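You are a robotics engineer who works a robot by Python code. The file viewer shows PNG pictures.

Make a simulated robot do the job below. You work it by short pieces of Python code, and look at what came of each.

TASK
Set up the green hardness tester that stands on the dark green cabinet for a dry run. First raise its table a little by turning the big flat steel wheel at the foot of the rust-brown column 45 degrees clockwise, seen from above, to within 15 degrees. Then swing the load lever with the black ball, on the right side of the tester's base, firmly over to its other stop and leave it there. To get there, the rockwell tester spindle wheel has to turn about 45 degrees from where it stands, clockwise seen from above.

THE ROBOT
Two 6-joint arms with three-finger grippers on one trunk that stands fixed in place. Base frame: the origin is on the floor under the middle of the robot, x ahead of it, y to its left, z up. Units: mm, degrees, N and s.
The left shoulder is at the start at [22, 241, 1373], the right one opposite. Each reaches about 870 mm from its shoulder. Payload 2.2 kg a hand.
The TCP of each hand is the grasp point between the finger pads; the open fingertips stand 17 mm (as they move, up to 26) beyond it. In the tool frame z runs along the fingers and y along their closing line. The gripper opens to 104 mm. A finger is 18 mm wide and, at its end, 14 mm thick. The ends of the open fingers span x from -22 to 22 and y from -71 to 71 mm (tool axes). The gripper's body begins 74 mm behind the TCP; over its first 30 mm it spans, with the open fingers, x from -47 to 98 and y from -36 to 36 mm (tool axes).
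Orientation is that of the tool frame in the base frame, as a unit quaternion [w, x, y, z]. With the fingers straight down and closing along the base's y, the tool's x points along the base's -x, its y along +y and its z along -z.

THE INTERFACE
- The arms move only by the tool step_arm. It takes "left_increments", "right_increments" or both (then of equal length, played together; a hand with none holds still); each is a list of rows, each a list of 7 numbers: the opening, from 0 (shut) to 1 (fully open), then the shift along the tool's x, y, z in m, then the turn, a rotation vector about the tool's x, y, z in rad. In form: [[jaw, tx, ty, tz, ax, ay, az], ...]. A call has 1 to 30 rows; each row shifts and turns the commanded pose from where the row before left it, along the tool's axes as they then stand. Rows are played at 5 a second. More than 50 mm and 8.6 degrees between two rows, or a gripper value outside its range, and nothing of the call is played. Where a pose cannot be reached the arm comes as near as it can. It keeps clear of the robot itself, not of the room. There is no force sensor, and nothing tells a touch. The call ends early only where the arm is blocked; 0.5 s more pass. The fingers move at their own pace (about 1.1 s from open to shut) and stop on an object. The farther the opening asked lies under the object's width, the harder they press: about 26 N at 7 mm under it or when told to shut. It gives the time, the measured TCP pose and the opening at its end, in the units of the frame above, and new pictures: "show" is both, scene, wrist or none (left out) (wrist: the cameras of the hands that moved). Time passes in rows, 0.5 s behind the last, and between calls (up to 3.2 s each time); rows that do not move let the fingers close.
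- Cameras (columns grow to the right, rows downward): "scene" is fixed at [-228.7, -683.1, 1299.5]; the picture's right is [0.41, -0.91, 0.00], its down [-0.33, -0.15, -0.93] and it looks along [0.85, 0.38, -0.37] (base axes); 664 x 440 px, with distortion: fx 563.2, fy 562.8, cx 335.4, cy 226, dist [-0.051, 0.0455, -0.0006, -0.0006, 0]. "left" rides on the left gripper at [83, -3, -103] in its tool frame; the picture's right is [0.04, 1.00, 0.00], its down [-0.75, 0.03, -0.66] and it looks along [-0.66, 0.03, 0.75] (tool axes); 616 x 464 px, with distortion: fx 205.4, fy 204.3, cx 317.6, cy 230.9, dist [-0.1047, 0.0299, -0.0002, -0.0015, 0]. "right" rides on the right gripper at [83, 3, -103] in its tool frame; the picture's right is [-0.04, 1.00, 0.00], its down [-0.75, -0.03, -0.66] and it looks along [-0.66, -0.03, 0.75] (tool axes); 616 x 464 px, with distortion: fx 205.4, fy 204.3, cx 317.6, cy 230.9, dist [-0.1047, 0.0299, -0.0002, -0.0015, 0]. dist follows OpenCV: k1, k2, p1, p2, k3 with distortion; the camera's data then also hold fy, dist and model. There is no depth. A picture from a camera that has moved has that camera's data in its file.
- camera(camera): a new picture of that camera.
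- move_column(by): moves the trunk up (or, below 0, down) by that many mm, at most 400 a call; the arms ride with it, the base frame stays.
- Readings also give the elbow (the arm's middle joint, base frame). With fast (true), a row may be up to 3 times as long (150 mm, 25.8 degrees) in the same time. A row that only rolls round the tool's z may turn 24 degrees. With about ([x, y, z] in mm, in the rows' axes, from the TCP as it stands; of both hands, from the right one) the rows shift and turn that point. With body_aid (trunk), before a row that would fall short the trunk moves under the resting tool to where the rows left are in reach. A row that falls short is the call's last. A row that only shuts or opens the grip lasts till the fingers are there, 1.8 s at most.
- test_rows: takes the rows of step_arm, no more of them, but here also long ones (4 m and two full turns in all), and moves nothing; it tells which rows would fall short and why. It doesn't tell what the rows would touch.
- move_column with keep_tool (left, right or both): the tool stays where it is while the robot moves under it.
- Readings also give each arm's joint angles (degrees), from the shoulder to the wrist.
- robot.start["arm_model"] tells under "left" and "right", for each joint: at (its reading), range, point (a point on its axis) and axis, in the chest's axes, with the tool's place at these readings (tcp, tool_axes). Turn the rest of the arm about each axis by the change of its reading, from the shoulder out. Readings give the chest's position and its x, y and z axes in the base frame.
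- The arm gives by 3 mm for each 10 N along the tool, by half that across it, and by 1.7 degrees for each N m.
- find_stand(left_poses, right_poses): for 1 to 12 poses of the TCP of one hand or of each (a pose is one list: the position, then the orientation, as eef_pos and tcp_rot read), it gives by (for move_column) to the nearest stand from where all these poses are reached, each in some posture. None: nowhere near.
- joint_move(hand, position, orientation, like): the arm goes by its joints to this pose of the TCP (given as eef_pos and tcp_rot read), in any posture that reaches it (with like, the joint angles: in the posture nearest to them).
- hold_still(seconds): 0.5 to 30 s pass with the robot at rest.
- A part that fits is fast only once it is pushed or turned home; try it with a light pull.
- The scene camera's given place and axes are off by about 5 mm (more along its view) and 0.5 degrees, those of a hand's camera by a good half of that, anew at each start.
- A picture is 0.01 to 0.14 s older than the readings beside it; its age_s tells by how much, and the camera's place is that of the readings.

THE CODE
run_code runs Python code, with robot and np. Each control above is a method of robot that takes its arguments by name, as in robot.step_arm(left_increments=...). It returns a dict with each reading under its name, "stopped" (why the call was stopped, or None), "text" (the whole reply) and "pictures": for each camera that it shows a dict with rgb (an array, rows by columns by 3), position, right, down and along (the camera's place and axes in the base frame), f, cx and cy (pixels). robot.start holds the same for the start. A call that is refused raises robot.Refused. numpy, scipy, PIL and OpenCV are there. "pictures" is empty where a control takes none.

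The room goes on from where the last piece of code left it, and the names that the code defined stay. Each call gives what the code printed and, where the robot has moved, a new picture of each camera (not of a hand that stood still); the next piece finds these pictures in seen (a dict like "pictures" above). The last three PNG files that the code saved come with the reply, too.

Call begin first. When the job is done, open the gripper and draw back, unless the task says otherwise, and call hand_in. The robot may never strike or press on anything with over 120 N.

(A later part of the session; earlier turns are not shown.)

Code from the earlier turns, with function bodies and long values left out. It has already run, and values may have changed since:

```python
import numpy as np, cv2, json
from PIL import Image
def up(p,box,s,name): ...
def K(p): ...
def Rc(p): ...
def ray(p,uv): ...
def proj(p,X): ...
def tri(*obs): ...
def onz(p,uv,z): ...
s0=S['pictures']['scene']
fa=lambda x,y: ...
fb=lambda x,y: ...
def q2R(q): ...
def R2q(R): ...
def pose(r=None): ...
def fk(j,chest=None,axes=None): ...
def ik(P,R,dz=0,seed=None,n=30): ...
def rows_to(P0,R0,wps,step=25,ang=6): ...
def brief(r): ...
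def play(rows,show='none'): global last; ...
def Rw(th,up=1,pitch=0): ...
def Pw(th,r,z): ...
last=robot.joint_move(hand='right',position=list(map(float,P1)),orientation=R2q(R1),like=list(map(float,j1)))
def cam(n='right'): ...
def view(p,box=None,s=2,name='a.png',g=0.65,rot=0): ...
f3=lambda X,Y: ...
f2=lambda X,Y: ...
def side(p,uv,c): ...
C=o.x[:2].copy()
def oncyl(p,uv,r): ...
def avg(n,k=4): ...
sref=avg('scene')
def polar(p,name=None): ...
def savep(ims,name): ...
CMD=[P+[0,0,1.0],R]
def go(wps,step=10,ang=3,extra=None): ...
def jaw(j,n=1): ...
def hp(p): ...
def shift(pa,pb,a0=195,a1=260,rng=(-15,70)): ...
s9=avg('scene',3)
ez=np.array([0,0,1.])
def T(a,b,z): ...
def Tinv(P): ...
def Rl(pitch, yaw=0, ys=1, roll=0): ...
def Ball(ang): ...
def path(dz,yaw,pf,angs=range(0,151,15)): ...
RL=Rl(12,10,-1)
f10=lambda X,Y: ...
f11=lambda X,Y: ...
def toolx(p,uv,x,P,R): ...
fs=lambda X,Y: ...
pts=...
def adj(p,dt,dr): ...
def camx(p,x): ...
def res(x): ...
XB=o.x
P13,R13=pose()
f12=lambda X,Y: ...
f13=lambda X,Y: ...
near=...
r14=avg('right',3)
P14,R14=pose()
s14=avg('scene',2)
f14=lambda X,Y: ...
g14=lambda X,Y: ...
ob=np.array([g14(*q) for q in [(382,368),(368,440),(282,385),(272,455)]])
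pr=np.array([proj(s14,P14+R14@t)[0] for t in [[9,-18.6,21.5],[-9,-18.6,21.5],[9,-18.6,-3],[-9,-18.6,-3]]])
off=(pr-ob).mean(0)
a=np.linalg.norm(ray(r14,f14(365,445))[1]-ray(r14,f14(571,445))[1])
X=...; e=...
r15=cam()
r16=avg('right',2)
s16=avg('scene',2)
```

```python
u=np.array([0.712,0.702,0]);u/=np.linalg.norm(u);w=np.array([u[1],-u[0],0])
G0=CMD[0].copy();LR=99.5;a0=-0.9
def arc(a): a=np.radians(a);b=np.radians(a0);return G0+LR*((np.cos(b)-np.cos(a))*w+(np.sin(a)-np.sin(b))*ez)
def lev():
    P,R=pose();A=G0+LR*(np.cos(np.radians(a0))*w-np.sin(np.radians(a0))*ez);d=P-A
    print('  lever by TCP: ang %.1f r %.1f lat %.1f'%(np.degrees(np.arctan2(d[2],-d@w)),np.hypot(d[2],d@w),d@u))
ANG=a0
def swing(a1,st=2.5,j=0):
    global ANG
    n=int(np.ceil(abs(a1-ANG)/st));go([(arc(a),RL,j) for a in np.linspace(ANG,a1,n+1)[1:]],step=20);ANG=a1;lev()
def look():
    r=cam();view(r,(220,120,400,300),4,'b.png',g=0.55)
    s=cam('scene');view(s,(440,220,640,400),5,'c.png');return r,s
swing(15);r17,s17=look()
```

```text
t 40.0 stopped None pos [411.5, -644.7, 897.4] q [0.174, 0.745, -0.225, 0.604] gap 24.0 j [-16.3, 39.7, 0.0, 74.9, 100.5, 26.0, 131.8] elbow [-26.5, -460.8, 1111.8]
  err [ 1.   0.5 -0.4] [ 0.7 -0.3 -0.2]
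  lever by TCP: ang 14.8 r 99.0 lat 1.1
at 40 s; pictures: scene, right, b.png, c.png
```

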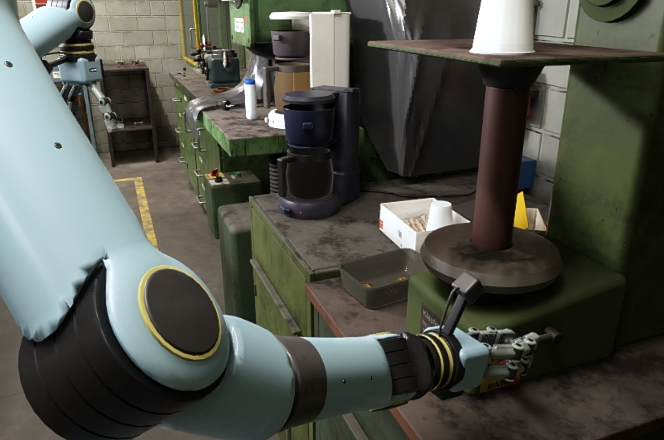

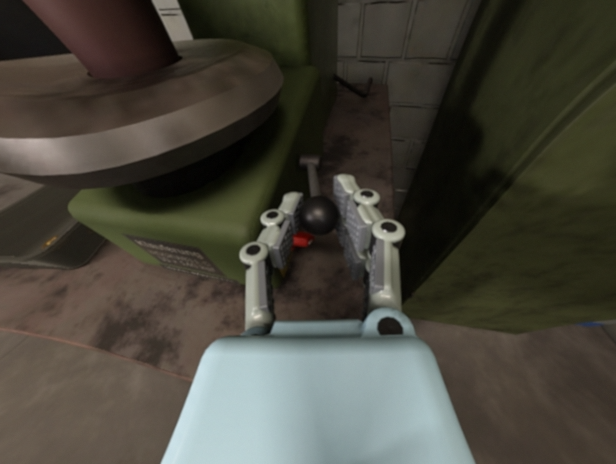

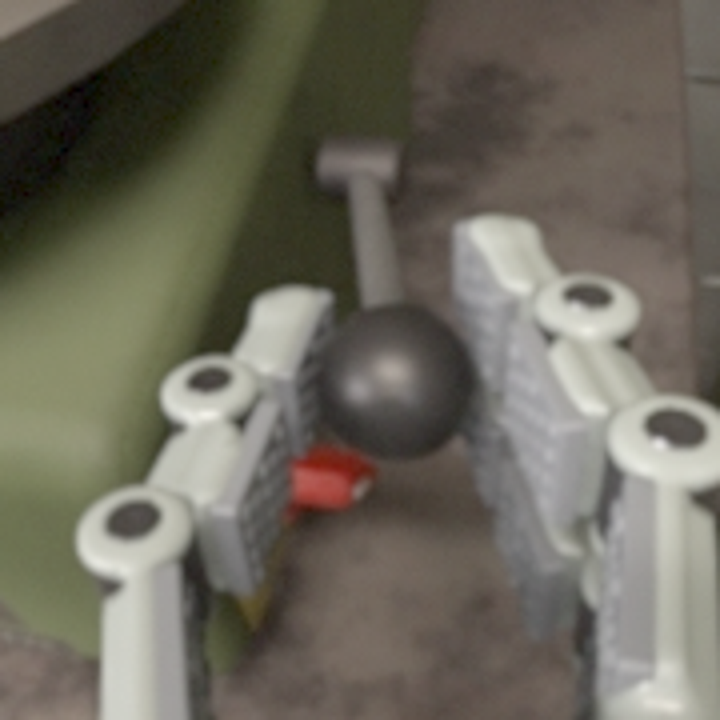

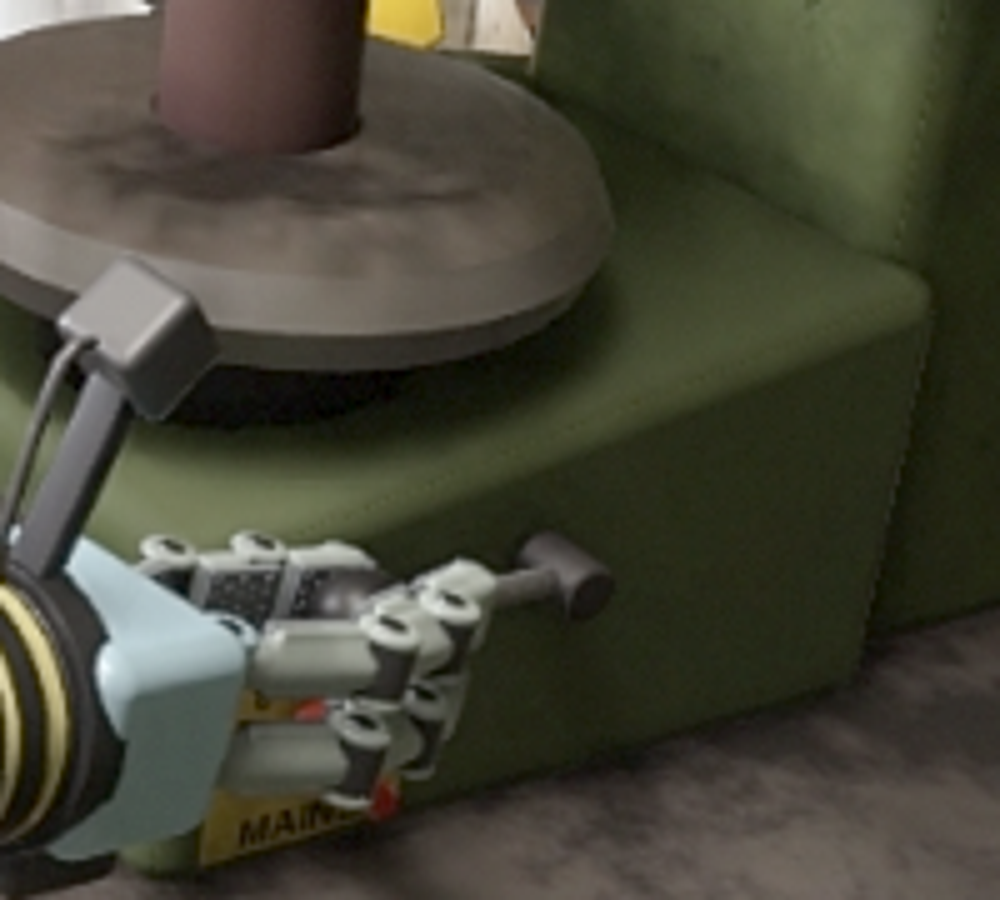

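```python
def lag():
    P,R=pose();a=np.radians(ANG);t=np.sin(a)*w+np.cos(a)*ez;return float((CMD[0]-P)@t)
def ballpos(r):
    g=cv2.cvtColor(r['rgb'].astype(np.uint8),cv2.COLOR_RGB2GRAY).astype(np.float32);t=cv2.cvtColor(r17['rgb'].astype(np.uint8),cv2.COLOR_RGB2GRAY).astype(np.float32)[200:231,304:335]
    m=cv2.matchTemplate(g[185:246,294:345],t,cv2.TM_CCOEFF_NORMED);_,v,_,l=cv2.minMaxLoc(m);return l[0]-10,l[1]-15,round(v,2)
def steps(al):
    for a in al:
        swing(a);b=ballpos(cam());print('  ANG',a,'lag %.1f'%lag(),'ball',b)
        if lag()>3 or abs(last['right_finger_gap']-24)>1.5 or abs(b[1])>3 or last['stopped']: print('HALT');break
steps([21,27,33,39,45]);r18,s18=look()
```

```text
t 40.9 stopped None pos [412.8, -647.6, 906.7] q [0.174, 0.746, -0.226, 0.602] gap 24.0 j [-17.0, 41.0, 0.0, 76.8, 104.8, 26.3, 128.6] elbow [-24.4, -466.6, 1117.2]
  err [ 0.1 -0.1 -1. ] [ 0.8 -0.  -0.3]
  lever by TCP: ang 20.5 r 99.0 lat -0.0
  ANG 21 lag 0.9 ball (0, 0, 1.0)
t 41.9 stopped None pos [416.6, -650.2, 917.0] q [0.175, 0.745, -0.227, 0.602] gap 24.0 j [-17.3, 42.3, 0.0, 78.1, 108.4, 26.5, 126.1] elbow [-25.2, -473.4, 1119.7]
  err [ 0.9  0.3 -0.3] [ 0.8 -0.1 -0.5]
  lever by TCP: ang 27.0 r 99.0 lat 0.8
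  ANG 27 lag 0.0 ball (0, 0, 0.99)
t 42.8 stopped None pos [420.3, -653.6, 924.9] q [0.173, 0.746, -0.225, 0.602] gap 23.6 j [-17.4, 43.6, 0.0, 79.0, 111.3, 26.7, 124.2] elbow [-24.7, -476.1, 1126.7]
  err [ 0.9  0.6 -1.4] [ 0.8 -0.1 -0.1]
  lever by TCP: ang 32.4 r 98.6 lat 1.1
  ANG 33 lag 1.0 ball (0, 1, 0.99)
t 43.6 stopped None pos [424.2, -659.3, 933.1] q [0.173, 0.746, -0.225, 0.603] gap 23.6 j [-17.2, 44.7, 0.0, 79.4, 113.5, 26.5, 123.0] elbow [-20.6, -482.0, 1131.4]
  err [ 0.5 -0.7 -1.6] [ 0.8 -0.1 -0.1]
  lever by TCP: ang 38.6 r 97.8 lat -0.1
  ANG 39 lag 0.7 ball (0, 1, 0.98)
t 44.6 stopped None pos [429.1, -663.3, 941.2] q [0.173, 0.746, -0.225, 0.603] gap 23.6 j [-16.9, 45.8, 0.0, 79.8, 116.0, 26.4, 121.4] elbow [-22.3, -485.9, 1136.2]
  err [ 0.5  0.2 -1.2] [ 0.8 -0.1 -0.1]
  lever by TCP: ang 44.6 r 98.5 lat 0.5
  ANG 45 lag 0.7 ball (0, 1, 0.98)
at 45 s; pictures: scene, right, b.png, c.png
```

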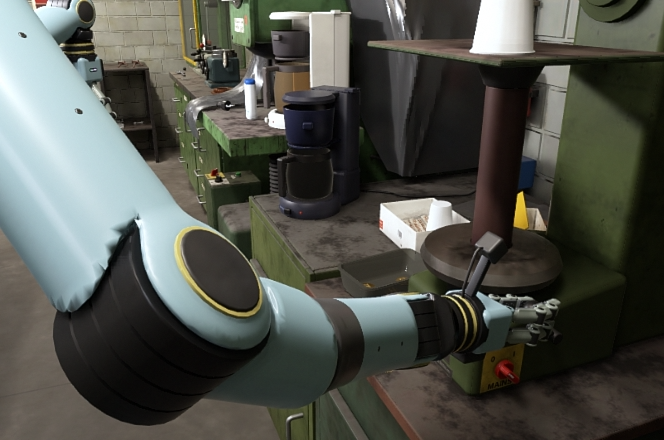

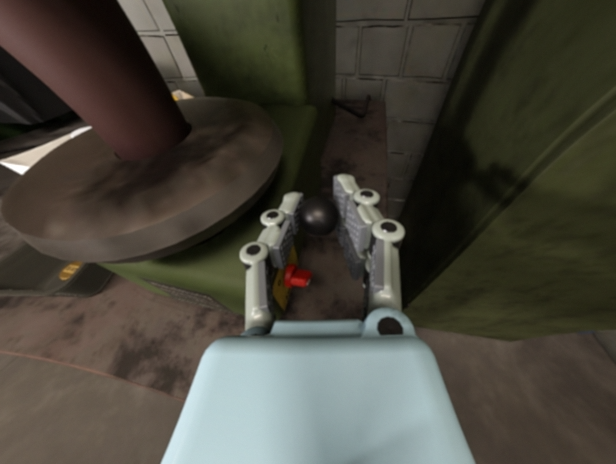

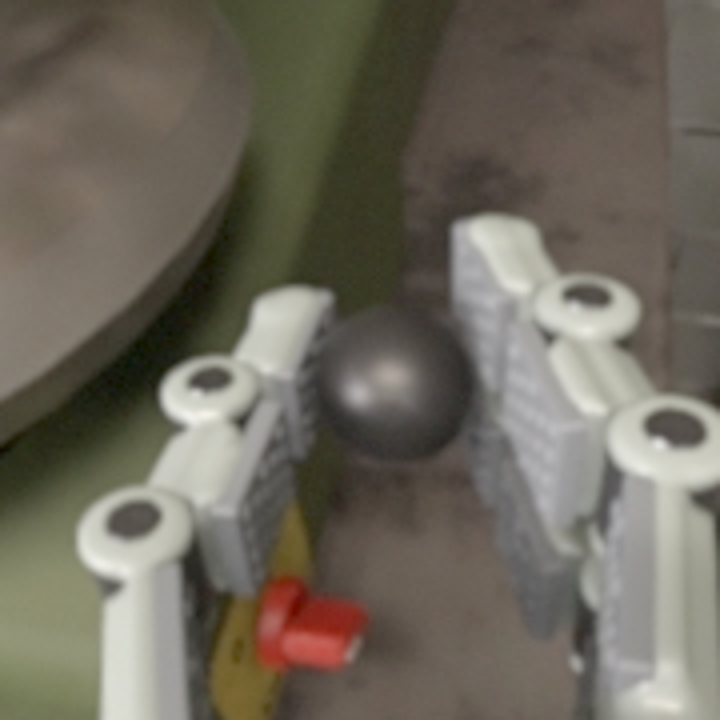

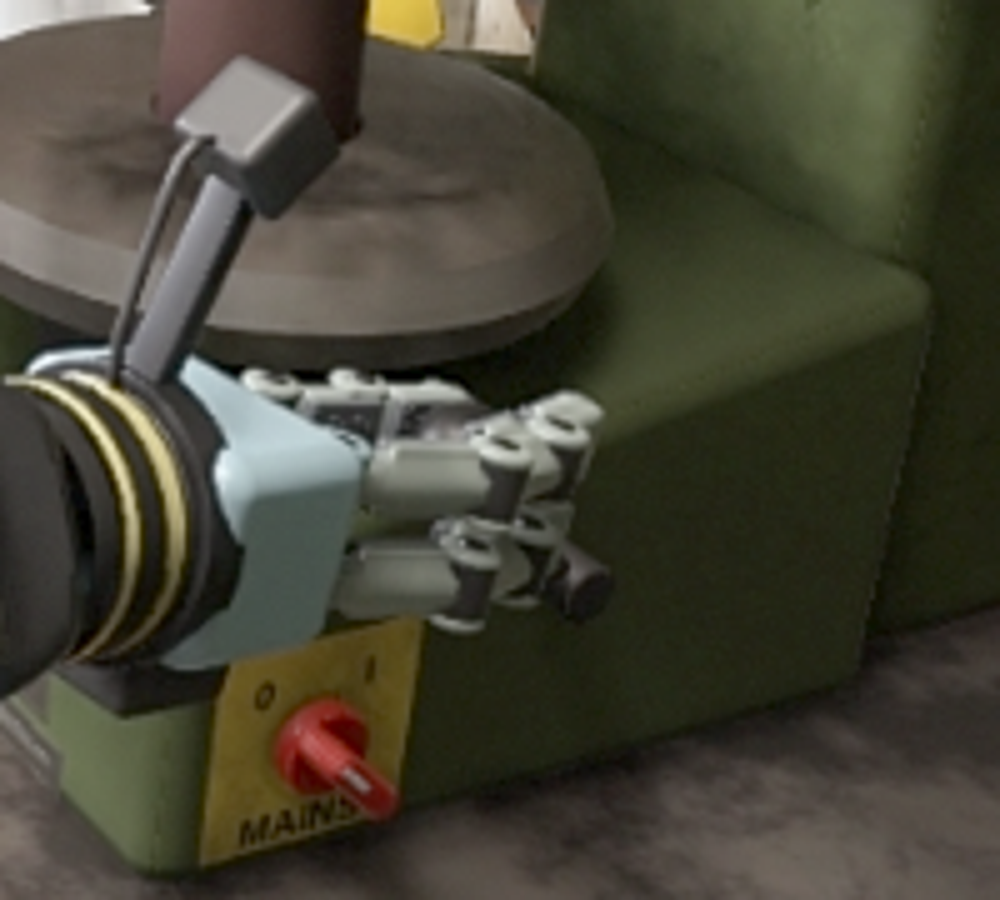

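```python
steps([50,55,60,65,70,75,80]);r19,s19=look()
```

```text
t 45.5 stopped None pos [433.6, -666.6, 946.9] q [0.174, 0.746, -0.225, 0.603] gap 23.6 j [-16.4, 46.6, 0.0, 79.7, 117.6, 26.1, 120.3] elbow [-17.6, -487.2, 1138.3]
  err [ 0.5  1.5 -1.4] [ 0.7 -0.1 -0.2]
  lever by TCP: ang 49.2 r 98.9 lat 1.4
  ANG 50 lag 1.4 ball (0, 1, 0.98)
t 46.2 stopped None pos [435.9, -667.3, 947.6] q [0.172, 0.749, -0.224, 0.6] gap 23.6 j [-16.2, 47.0, 0.0, 79.7, 119.3, 25.7, 118.9] elbow [-15.1, -489.9, 1141.7]
  err [-2.   5.7 -6. ] [1.  0.3 0.1]
  lever by TCP: ang 50.4 r 98.0 lat 2.6
  ANG 55 lag 7.9 ball (0, 2, 0.98)
HALT
at 46 s; pictures: scene, right, b.png, c.png
```

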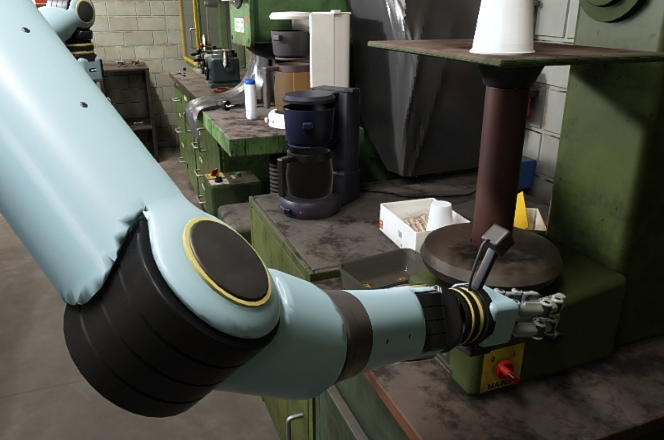

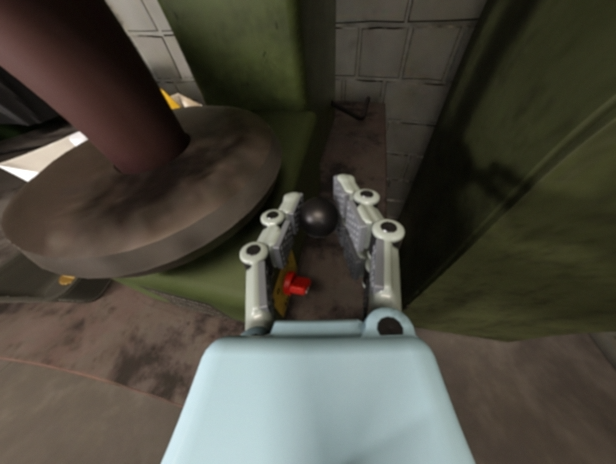

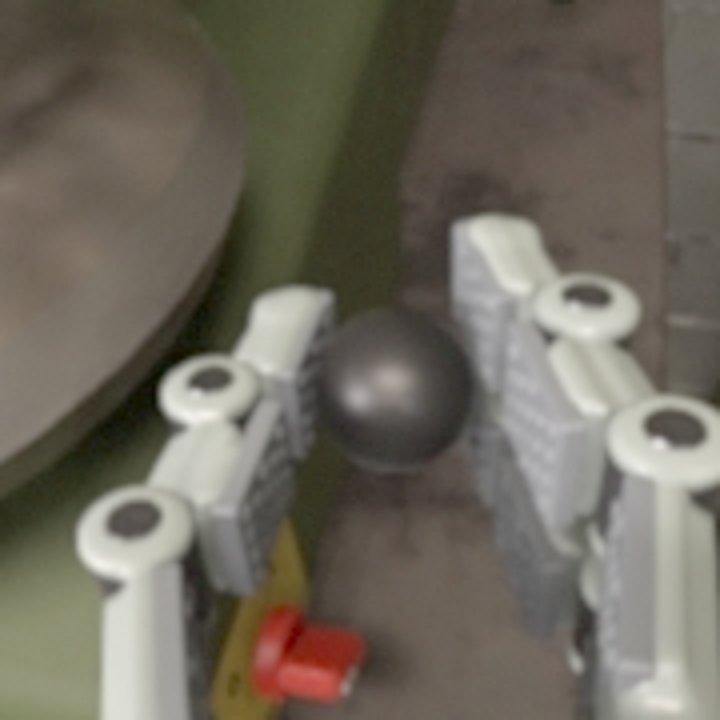

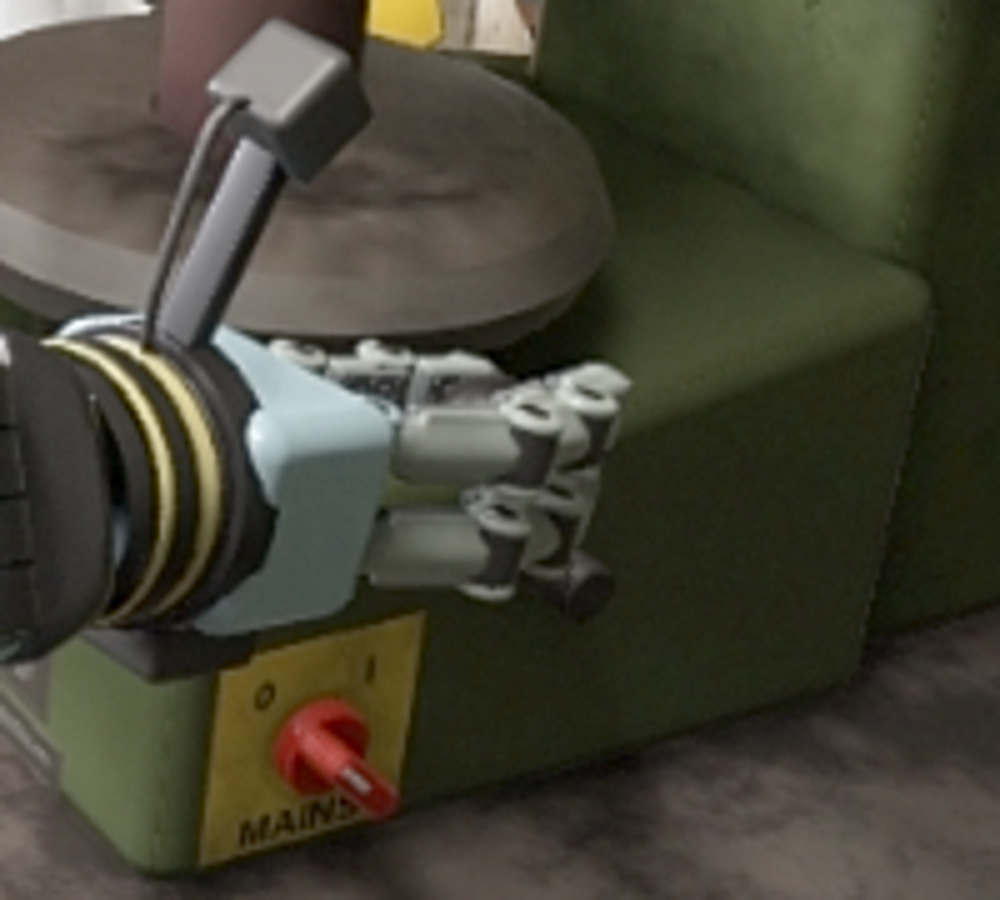

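```python
last=robot.hold_still(seconds=2);brief(last);lev();print(lag(),ballpos(cam()))
swing(57,st=1);print(lag(),ballpos(cam()))
last=robot.hold_still(seconds=1);lev();print(lag(),ballpos(cam()))
r20,s20=look()
```

```text
t 48.2 stopped None pos [436.1, -667.4, 947.8] q [0.174, 0.749, -0.225, 0.599] gap 23.1 j [-16.3, 47.0, 0.0, 79.8, 119.3, 25.8, 118.9] elbow [-15.0, -493.2, 1139.8]
  lever by TCP: ang 50.6 r 98.1 lat 2.6
7.599786943114161 (0, 3, 0.98)
t 49.2 stopped None pos [437.1, -670.6, 950.1] q [0.173, 0.748, -0.224, 0.6] gap 24.3 j [-15.8, 47.2, 0.0, 79.3, 119.4, 25.4, 119.0] elbow [-12.9, -493.4, 1141.3]
  err [-2.8  4.4 -5.4] [ 0.9  0.3 -0. ]
  lever by TCP: ang 52.8 r 98.0 lat 1.1
7.254404242159926 (0, 8, 0.97)
  lever by TCP: ang 55.9 r 95.6 lat 2.4
1.9187317610895844 (1, 15, 0.94)
at 50 s; pictures: scene, right, b.png, c.png
```

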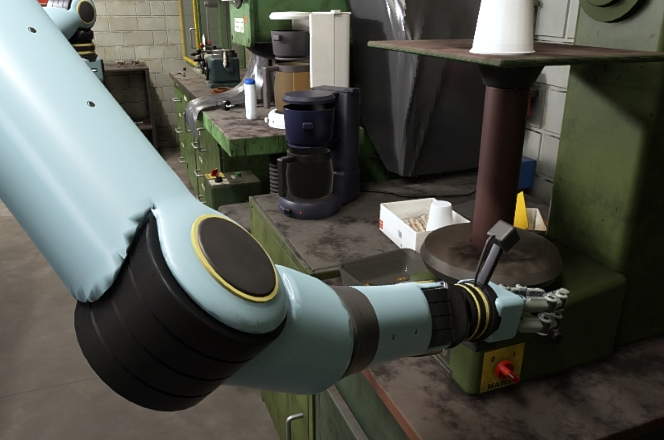

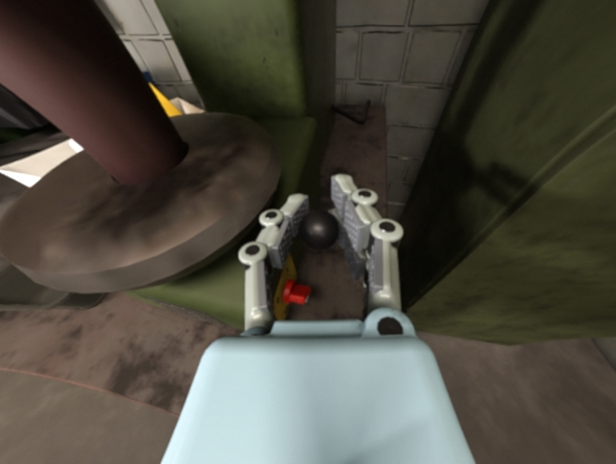

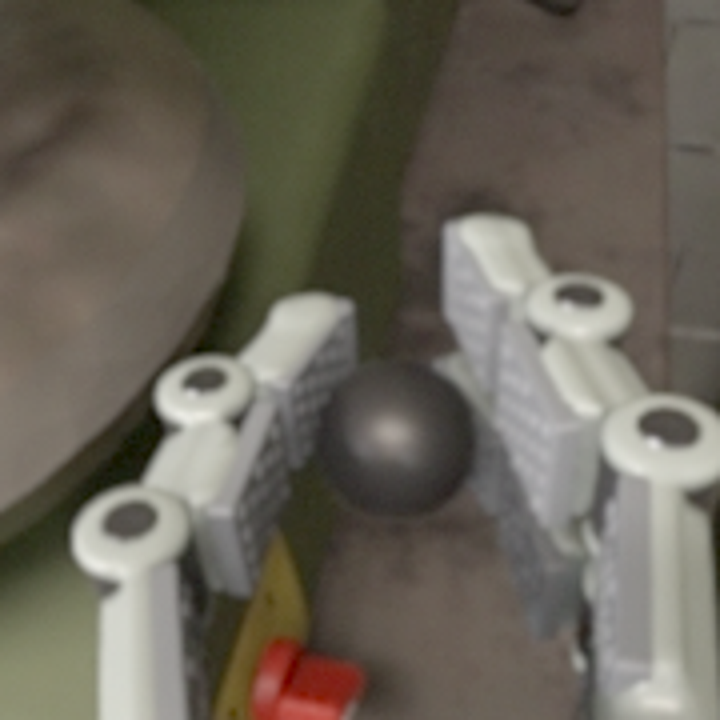

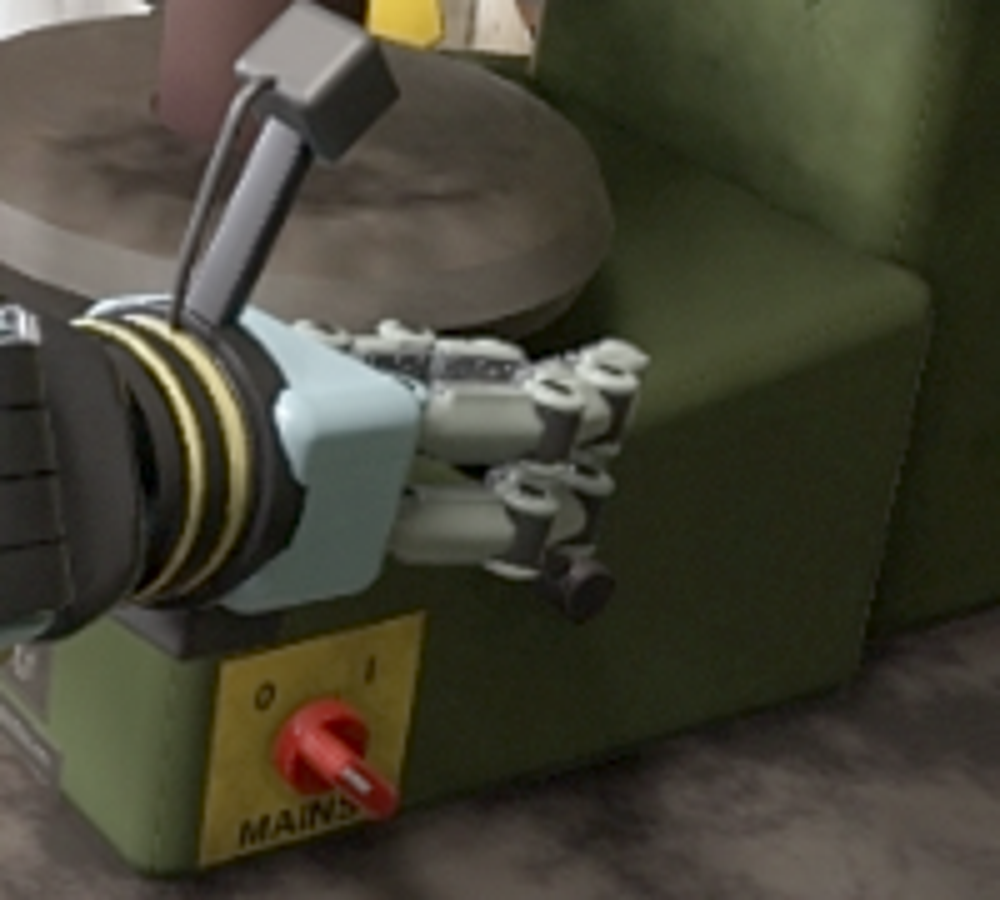

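```python
Bst=np.array([415.3,-647.0,868.4]);Ac=Bst+LR*(np.cos(np.radians(a0))*w-np.sin(np.radians(a0))*ez)
def bang(p,uv):
    o,d=ray(p,uv);aa=np.radians(np.arange(-10,100,0.05));Q=Ac+LR*(-np.cos(aa)[:,None]*w+np.sin(aa)[:,None]*ez)
    e=np.linalg.norm(np.cross(Q-o,d),axis=1);i=e.argmin();return round(np.degrees(aa[i]),1),round(e[i],1)
h=lambda X,Y:(220+X/4-.5,120+Y/4-.5)
for n,p,uv in [('15',r17,(397,381)),('45',r18,(396,384)),('55',r19,(396,389)),('57 slipped',r20,(398,439))]: print(n,bang(p,h(*uv)))
P,R=pose();print(P,last['right_finger_gap'])
for z in (946,952):
    for uv in [(245,190),(215,320),(150,410),(60,480)]:
        print(z,(R.T@(onz(r20,h(*uv),z)-P)).round(1))
print('knuckles',toolx(r20,h(157,392),10,P,R),toolx(r20,h(73,535),10,P,R))
for Cc,rr in ((C,100),(XB[-4:-2],102.8)):
    for t in ([0,-34,-8],[0,-37,-35],[0,-27,20]):
        print(round(np.linalg.norm((P+R@t)[:2]-Cc)-rr,1),end=' ')
    print()
print(shift(sref,s20,215,260))
```

```text
15 (np.float64(15.0), np.float64(0.2))
45 (np.float64(44.2), np.float64(0.8))
55 (np.float64(48.9), np.float64(0.8))
57 slipped (np.float64(50.5), np.float64(0.2))
[ 442.  -673.7  951.2] 25.3
946 [  9.7 -33.1  69.2]
946 [  0.9 -34.6  29.4]
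946 [ -3.9 -43.5   8.3]
946 [ -7.1 -56.5  -5.7]
952 [ 13.8 -31.1  59.6]
952 [  5.4 -32.6  22.1]
952 [  0.9 -41.    2.1]
952 [ -2.1 -53.2 -11.1]
knuckles [ 10.    -36.089  -5.186] [ 10.    -40.445 -34.493]
17.0 28.7 14.3 
17.1 30.6 11.7 
[(0.21197368177976836, -7.5), (0.21123643297272934, -8.0), (0.21080628247671568, -7.0)]
at 50 s; pictures: none, as the robot has not moved
```

```python
jaw(0.33,2)
r21=cam();view(r21,(220,120,400,300),4,'a.png',g=0.55)
last=robot.hold_still(seconds=2)
r22,s22=look()
```

```text
t 51.3 stopped None pos [439.6, -673.9, 955.8] q [0.176, 0.744, -0.222, 0.605] gap 34.6 j [-15.4, 47.5, 0.0, 79.0, 118.6, 25.5, 119.6] elbow [-13.5, -494.3, 1141.9]
  err [-0.3  1.1  0.3] [ 0.3 -0.3 -0.1]
at 53 s; pictures: scene, right, a.png, b.png, c.png
```

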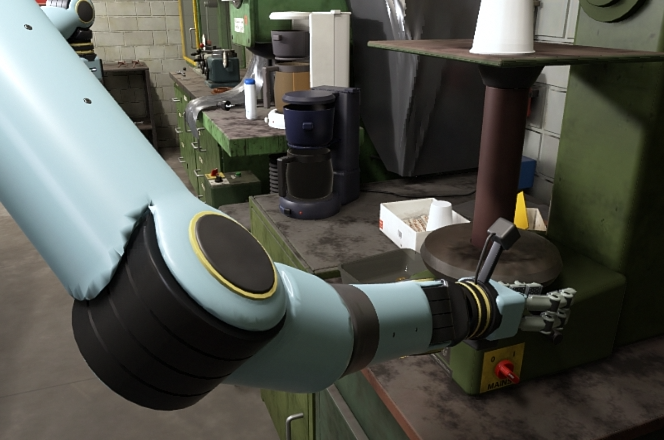

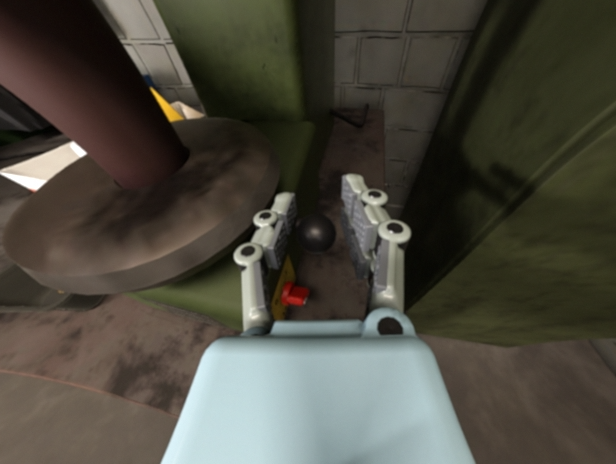

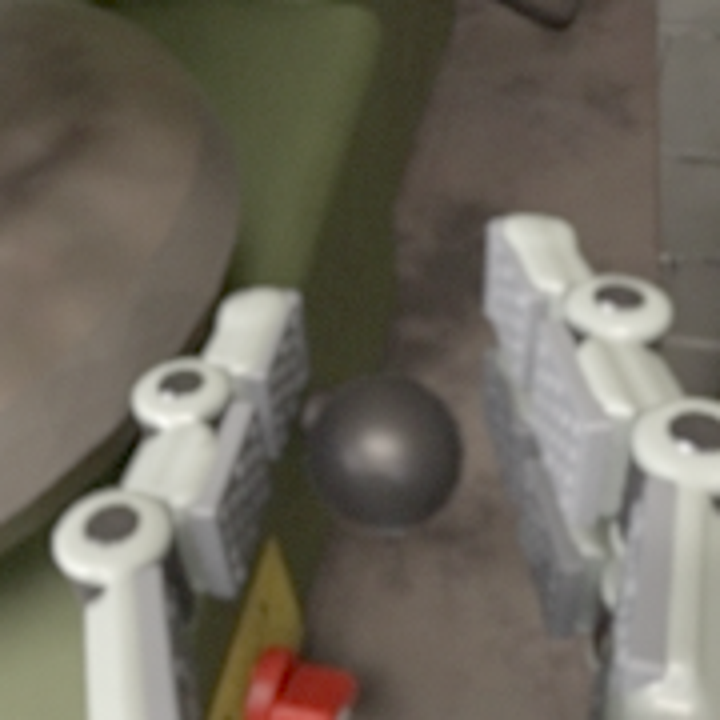

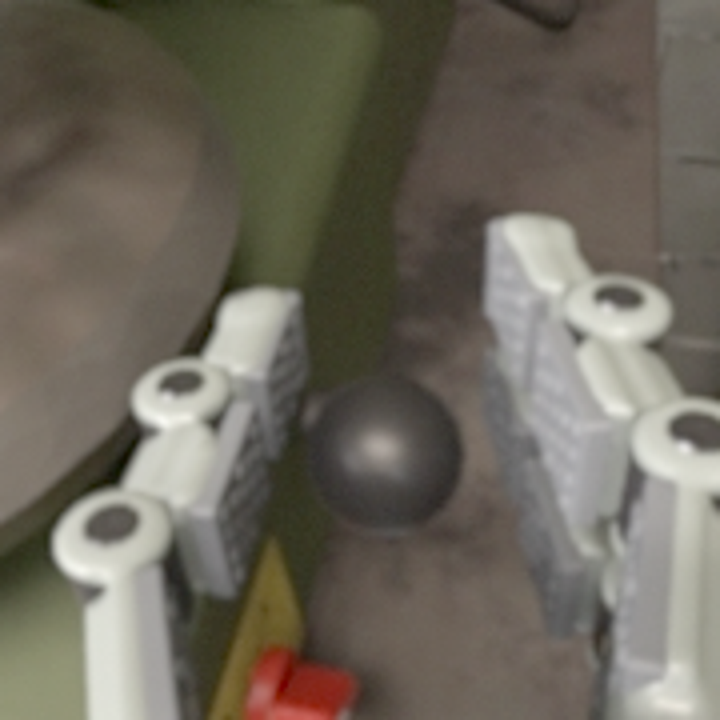

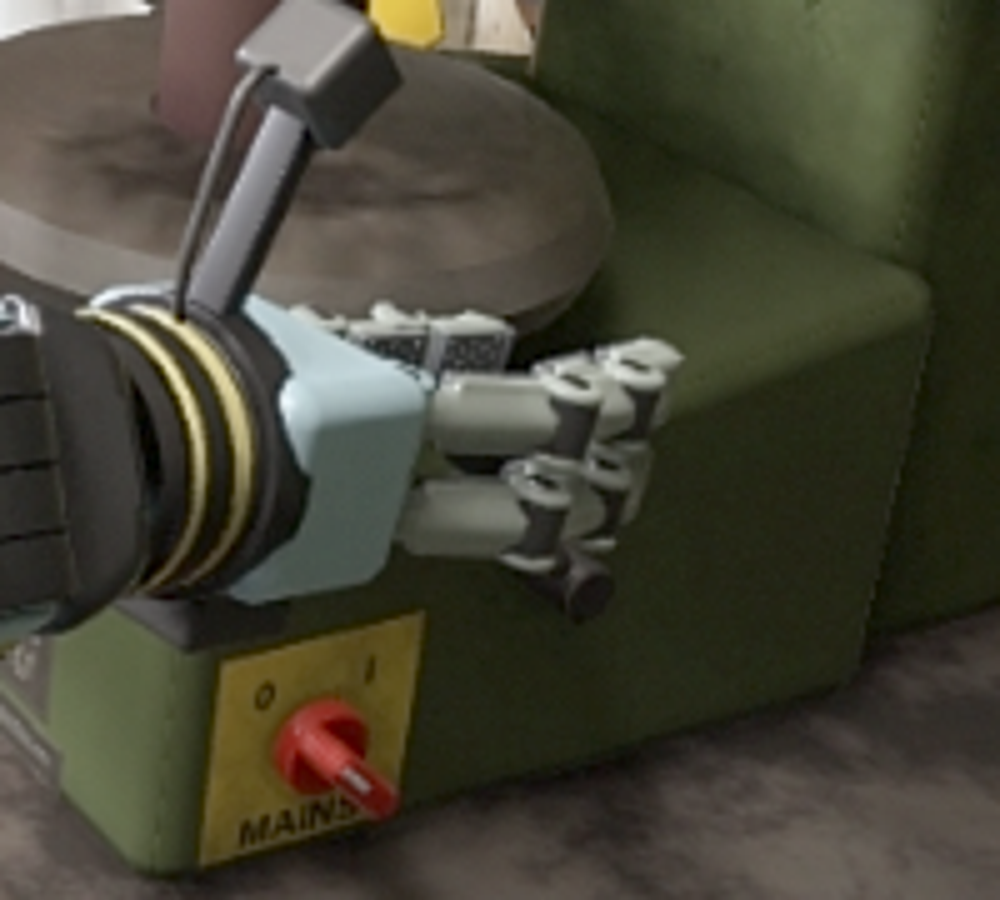

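```python
print(bang(r21,h(385,452)),bang(r22,h(385,452)))
go([(CMD[0]-25*RL[:,2]-1*u,RL,0.33),(CMD[0]-95*RL[:,2]-3*u,RL,0.33)],step=8)
r23=avg('right',2);view(r23,(220,100,400,280),5,'b.png',g=0.55)
s23=avg('scene',3);view(s23,(440,220,640,400),5,'c.png')
```

```text
(np.float64(49.0), np.float64(0.1)) (np.float64(49.1), np.float64(0.1))
t 56.3 stopped None pos [359.5, -626.6, 975.3] q [0.177, 0.744, -0.223, 0.604] gap 34.6 j [-38.2, 57.2, 0.0, 99.1, 122.8, 44.0, 126.5] elbow [-71.2, -529.3, 1210.8]
  err [-0.2  0.1  0. ] [ 0.3 -0.2 -0.2]
at 56 s; pictures: scene, right, b.png, c.png
```

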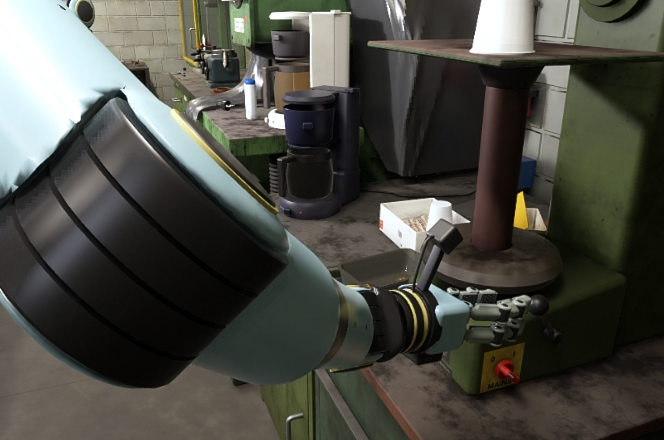

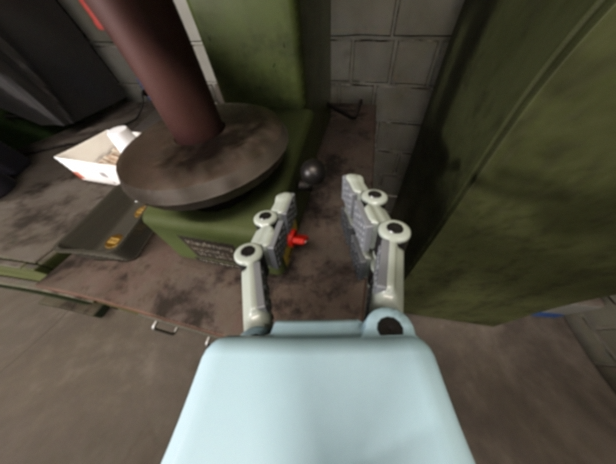

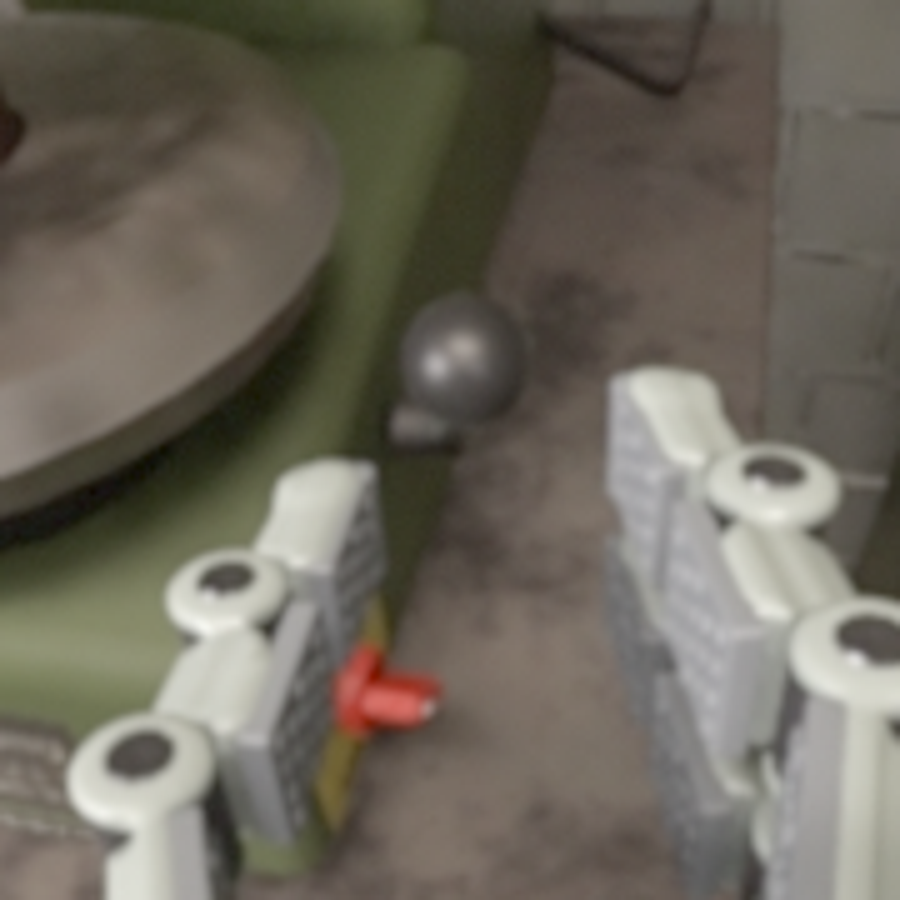

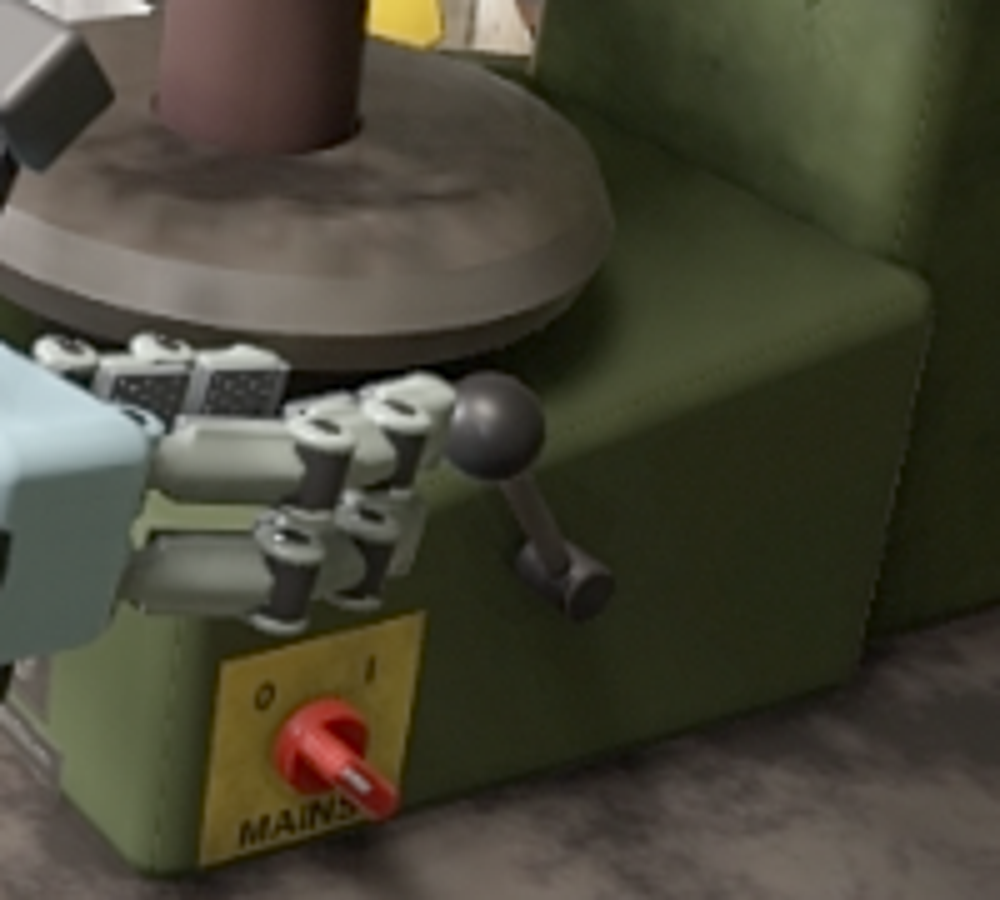

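```python
R2=Rl(5,-10,-1)
Pe=np.array([335,-470,985.])
wps=[(CMD[0]-10*w+40*u,Rl(9,2,-1),0.6),(Pe,R2,1.0)]
j=np.array(last['right_joint angles'])
for Pq,Rq,_ in wps:
    j,c,e=ik(Pq,Rq,seed=j)[0];print(c,j.round(),e.round(),np.linalg.norm(Pq[:2]-C))
t=robot.test_rows(right_increments=rows_to(CMD[0],CMD[1],wps,20,5))['text'];print(t)
if 'every row' in t:
    go(wps,step=15,ang=4)
    last=robot.hold_still(seconds=3)
    s24=avg('scene',4);r24=cam()
    print('wheel',shift(sref,s24),shift(s9,s24,170,250))
    view(s24,(380,180,664,440),4,'a.png');savep([polar(sref),polar(s24)],'c.png')
    d=np.abs(s24['rgb']-s0['rgb'].astype(float)).mean(2);Image.fromarray(np.clip(d*5,0,255).astype(np.uint8)).resize((1328,880)).save('b.png')
```

```text
0.0 [-26.  41.   0. 101. 125.  50. 106.] [ -65. -467. 1128.] 174.0477857728322
0.0 [-26.  12.   0. 112. 104.  60.  92.] [ -98. -315. 1059.] 246.744531906981
every row is in reach
t 59.2 stopped None pos [337.2, -469.0, 986.6] q [0.312, 0.651, -0.347, 0.598] gap 104.3 j [-25.2, 12.0, 0.0, 112.1, 104.5, 59.9, 92.1] elbow [-98.1, -313.4, 1057.8]
  err [2.2 1.  1.6] [ 0.4 -0.3 -0.3]
wheel [(0.4769589414098054, 45.5), (0.47557592217022804, 45.0), (0.47271758765462696, 46.0)] [(0.9955271643868752, 0.0), (0.9899494575773564, -0.5), (0.9880614309804266, 0.5)]
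at 62 s; pictures: scene, right, a.png, c.png, b.png
```

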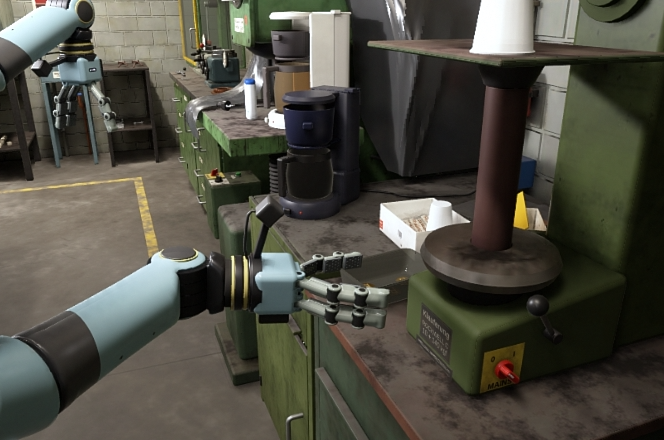

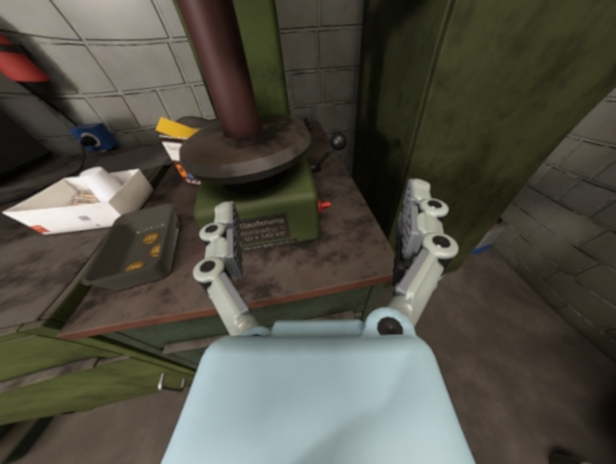

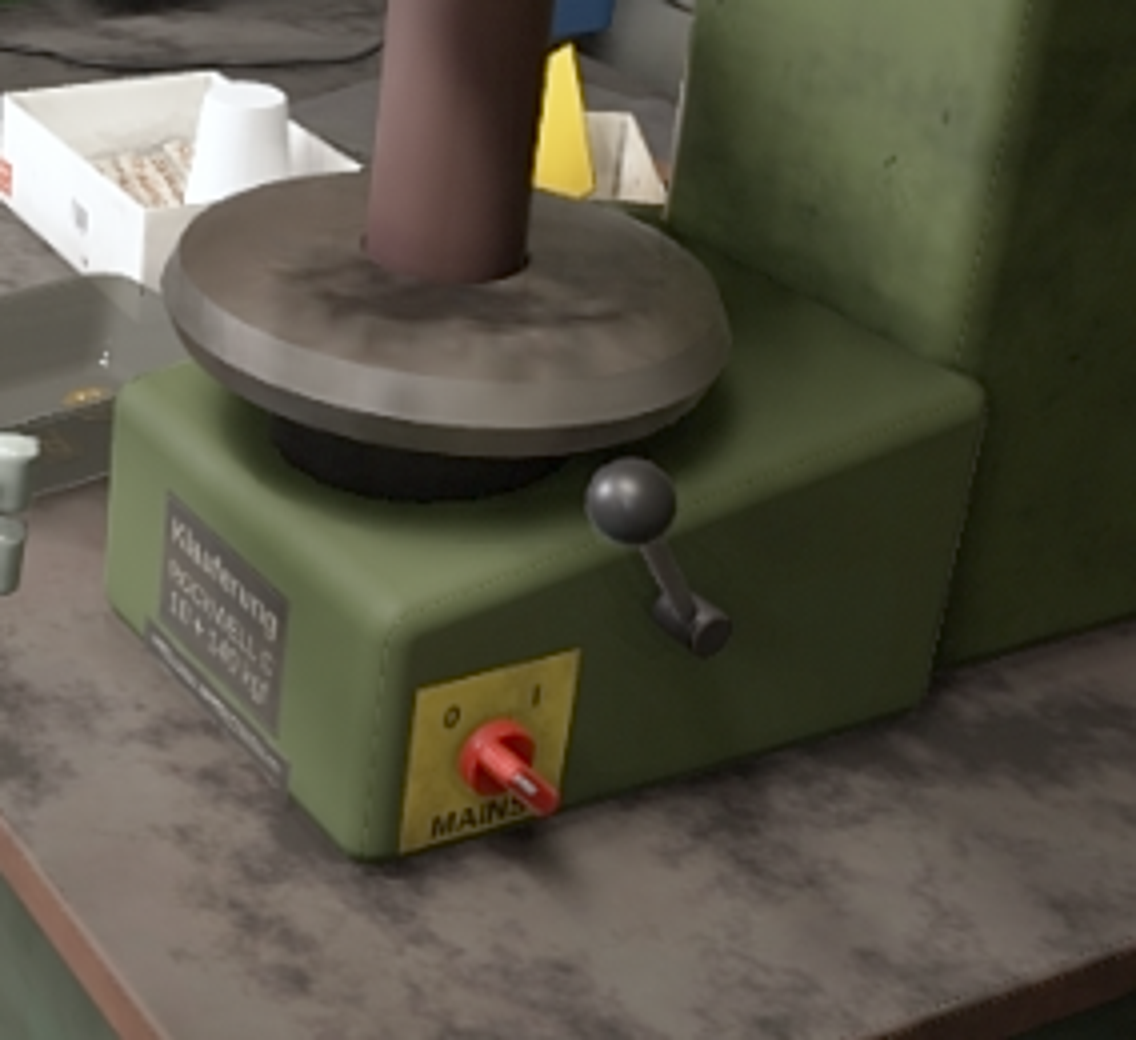

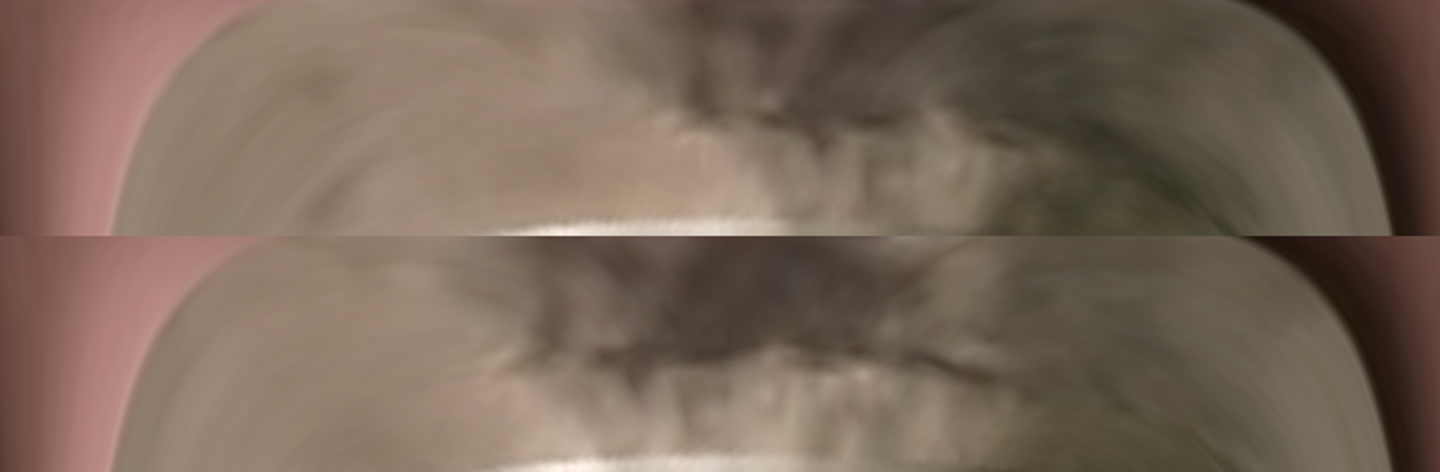

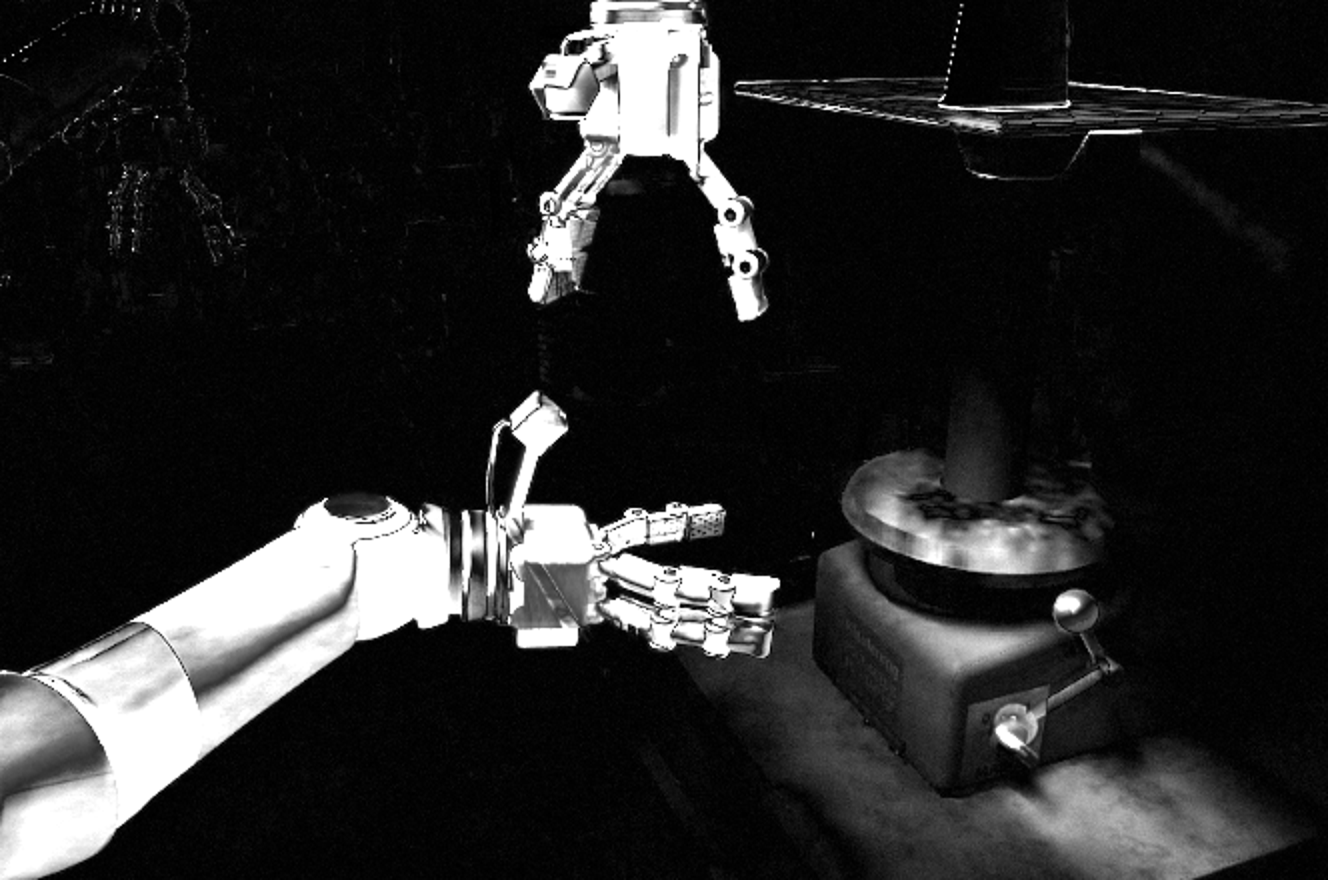

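Request:
hand_in()

```text
Handed in.
```

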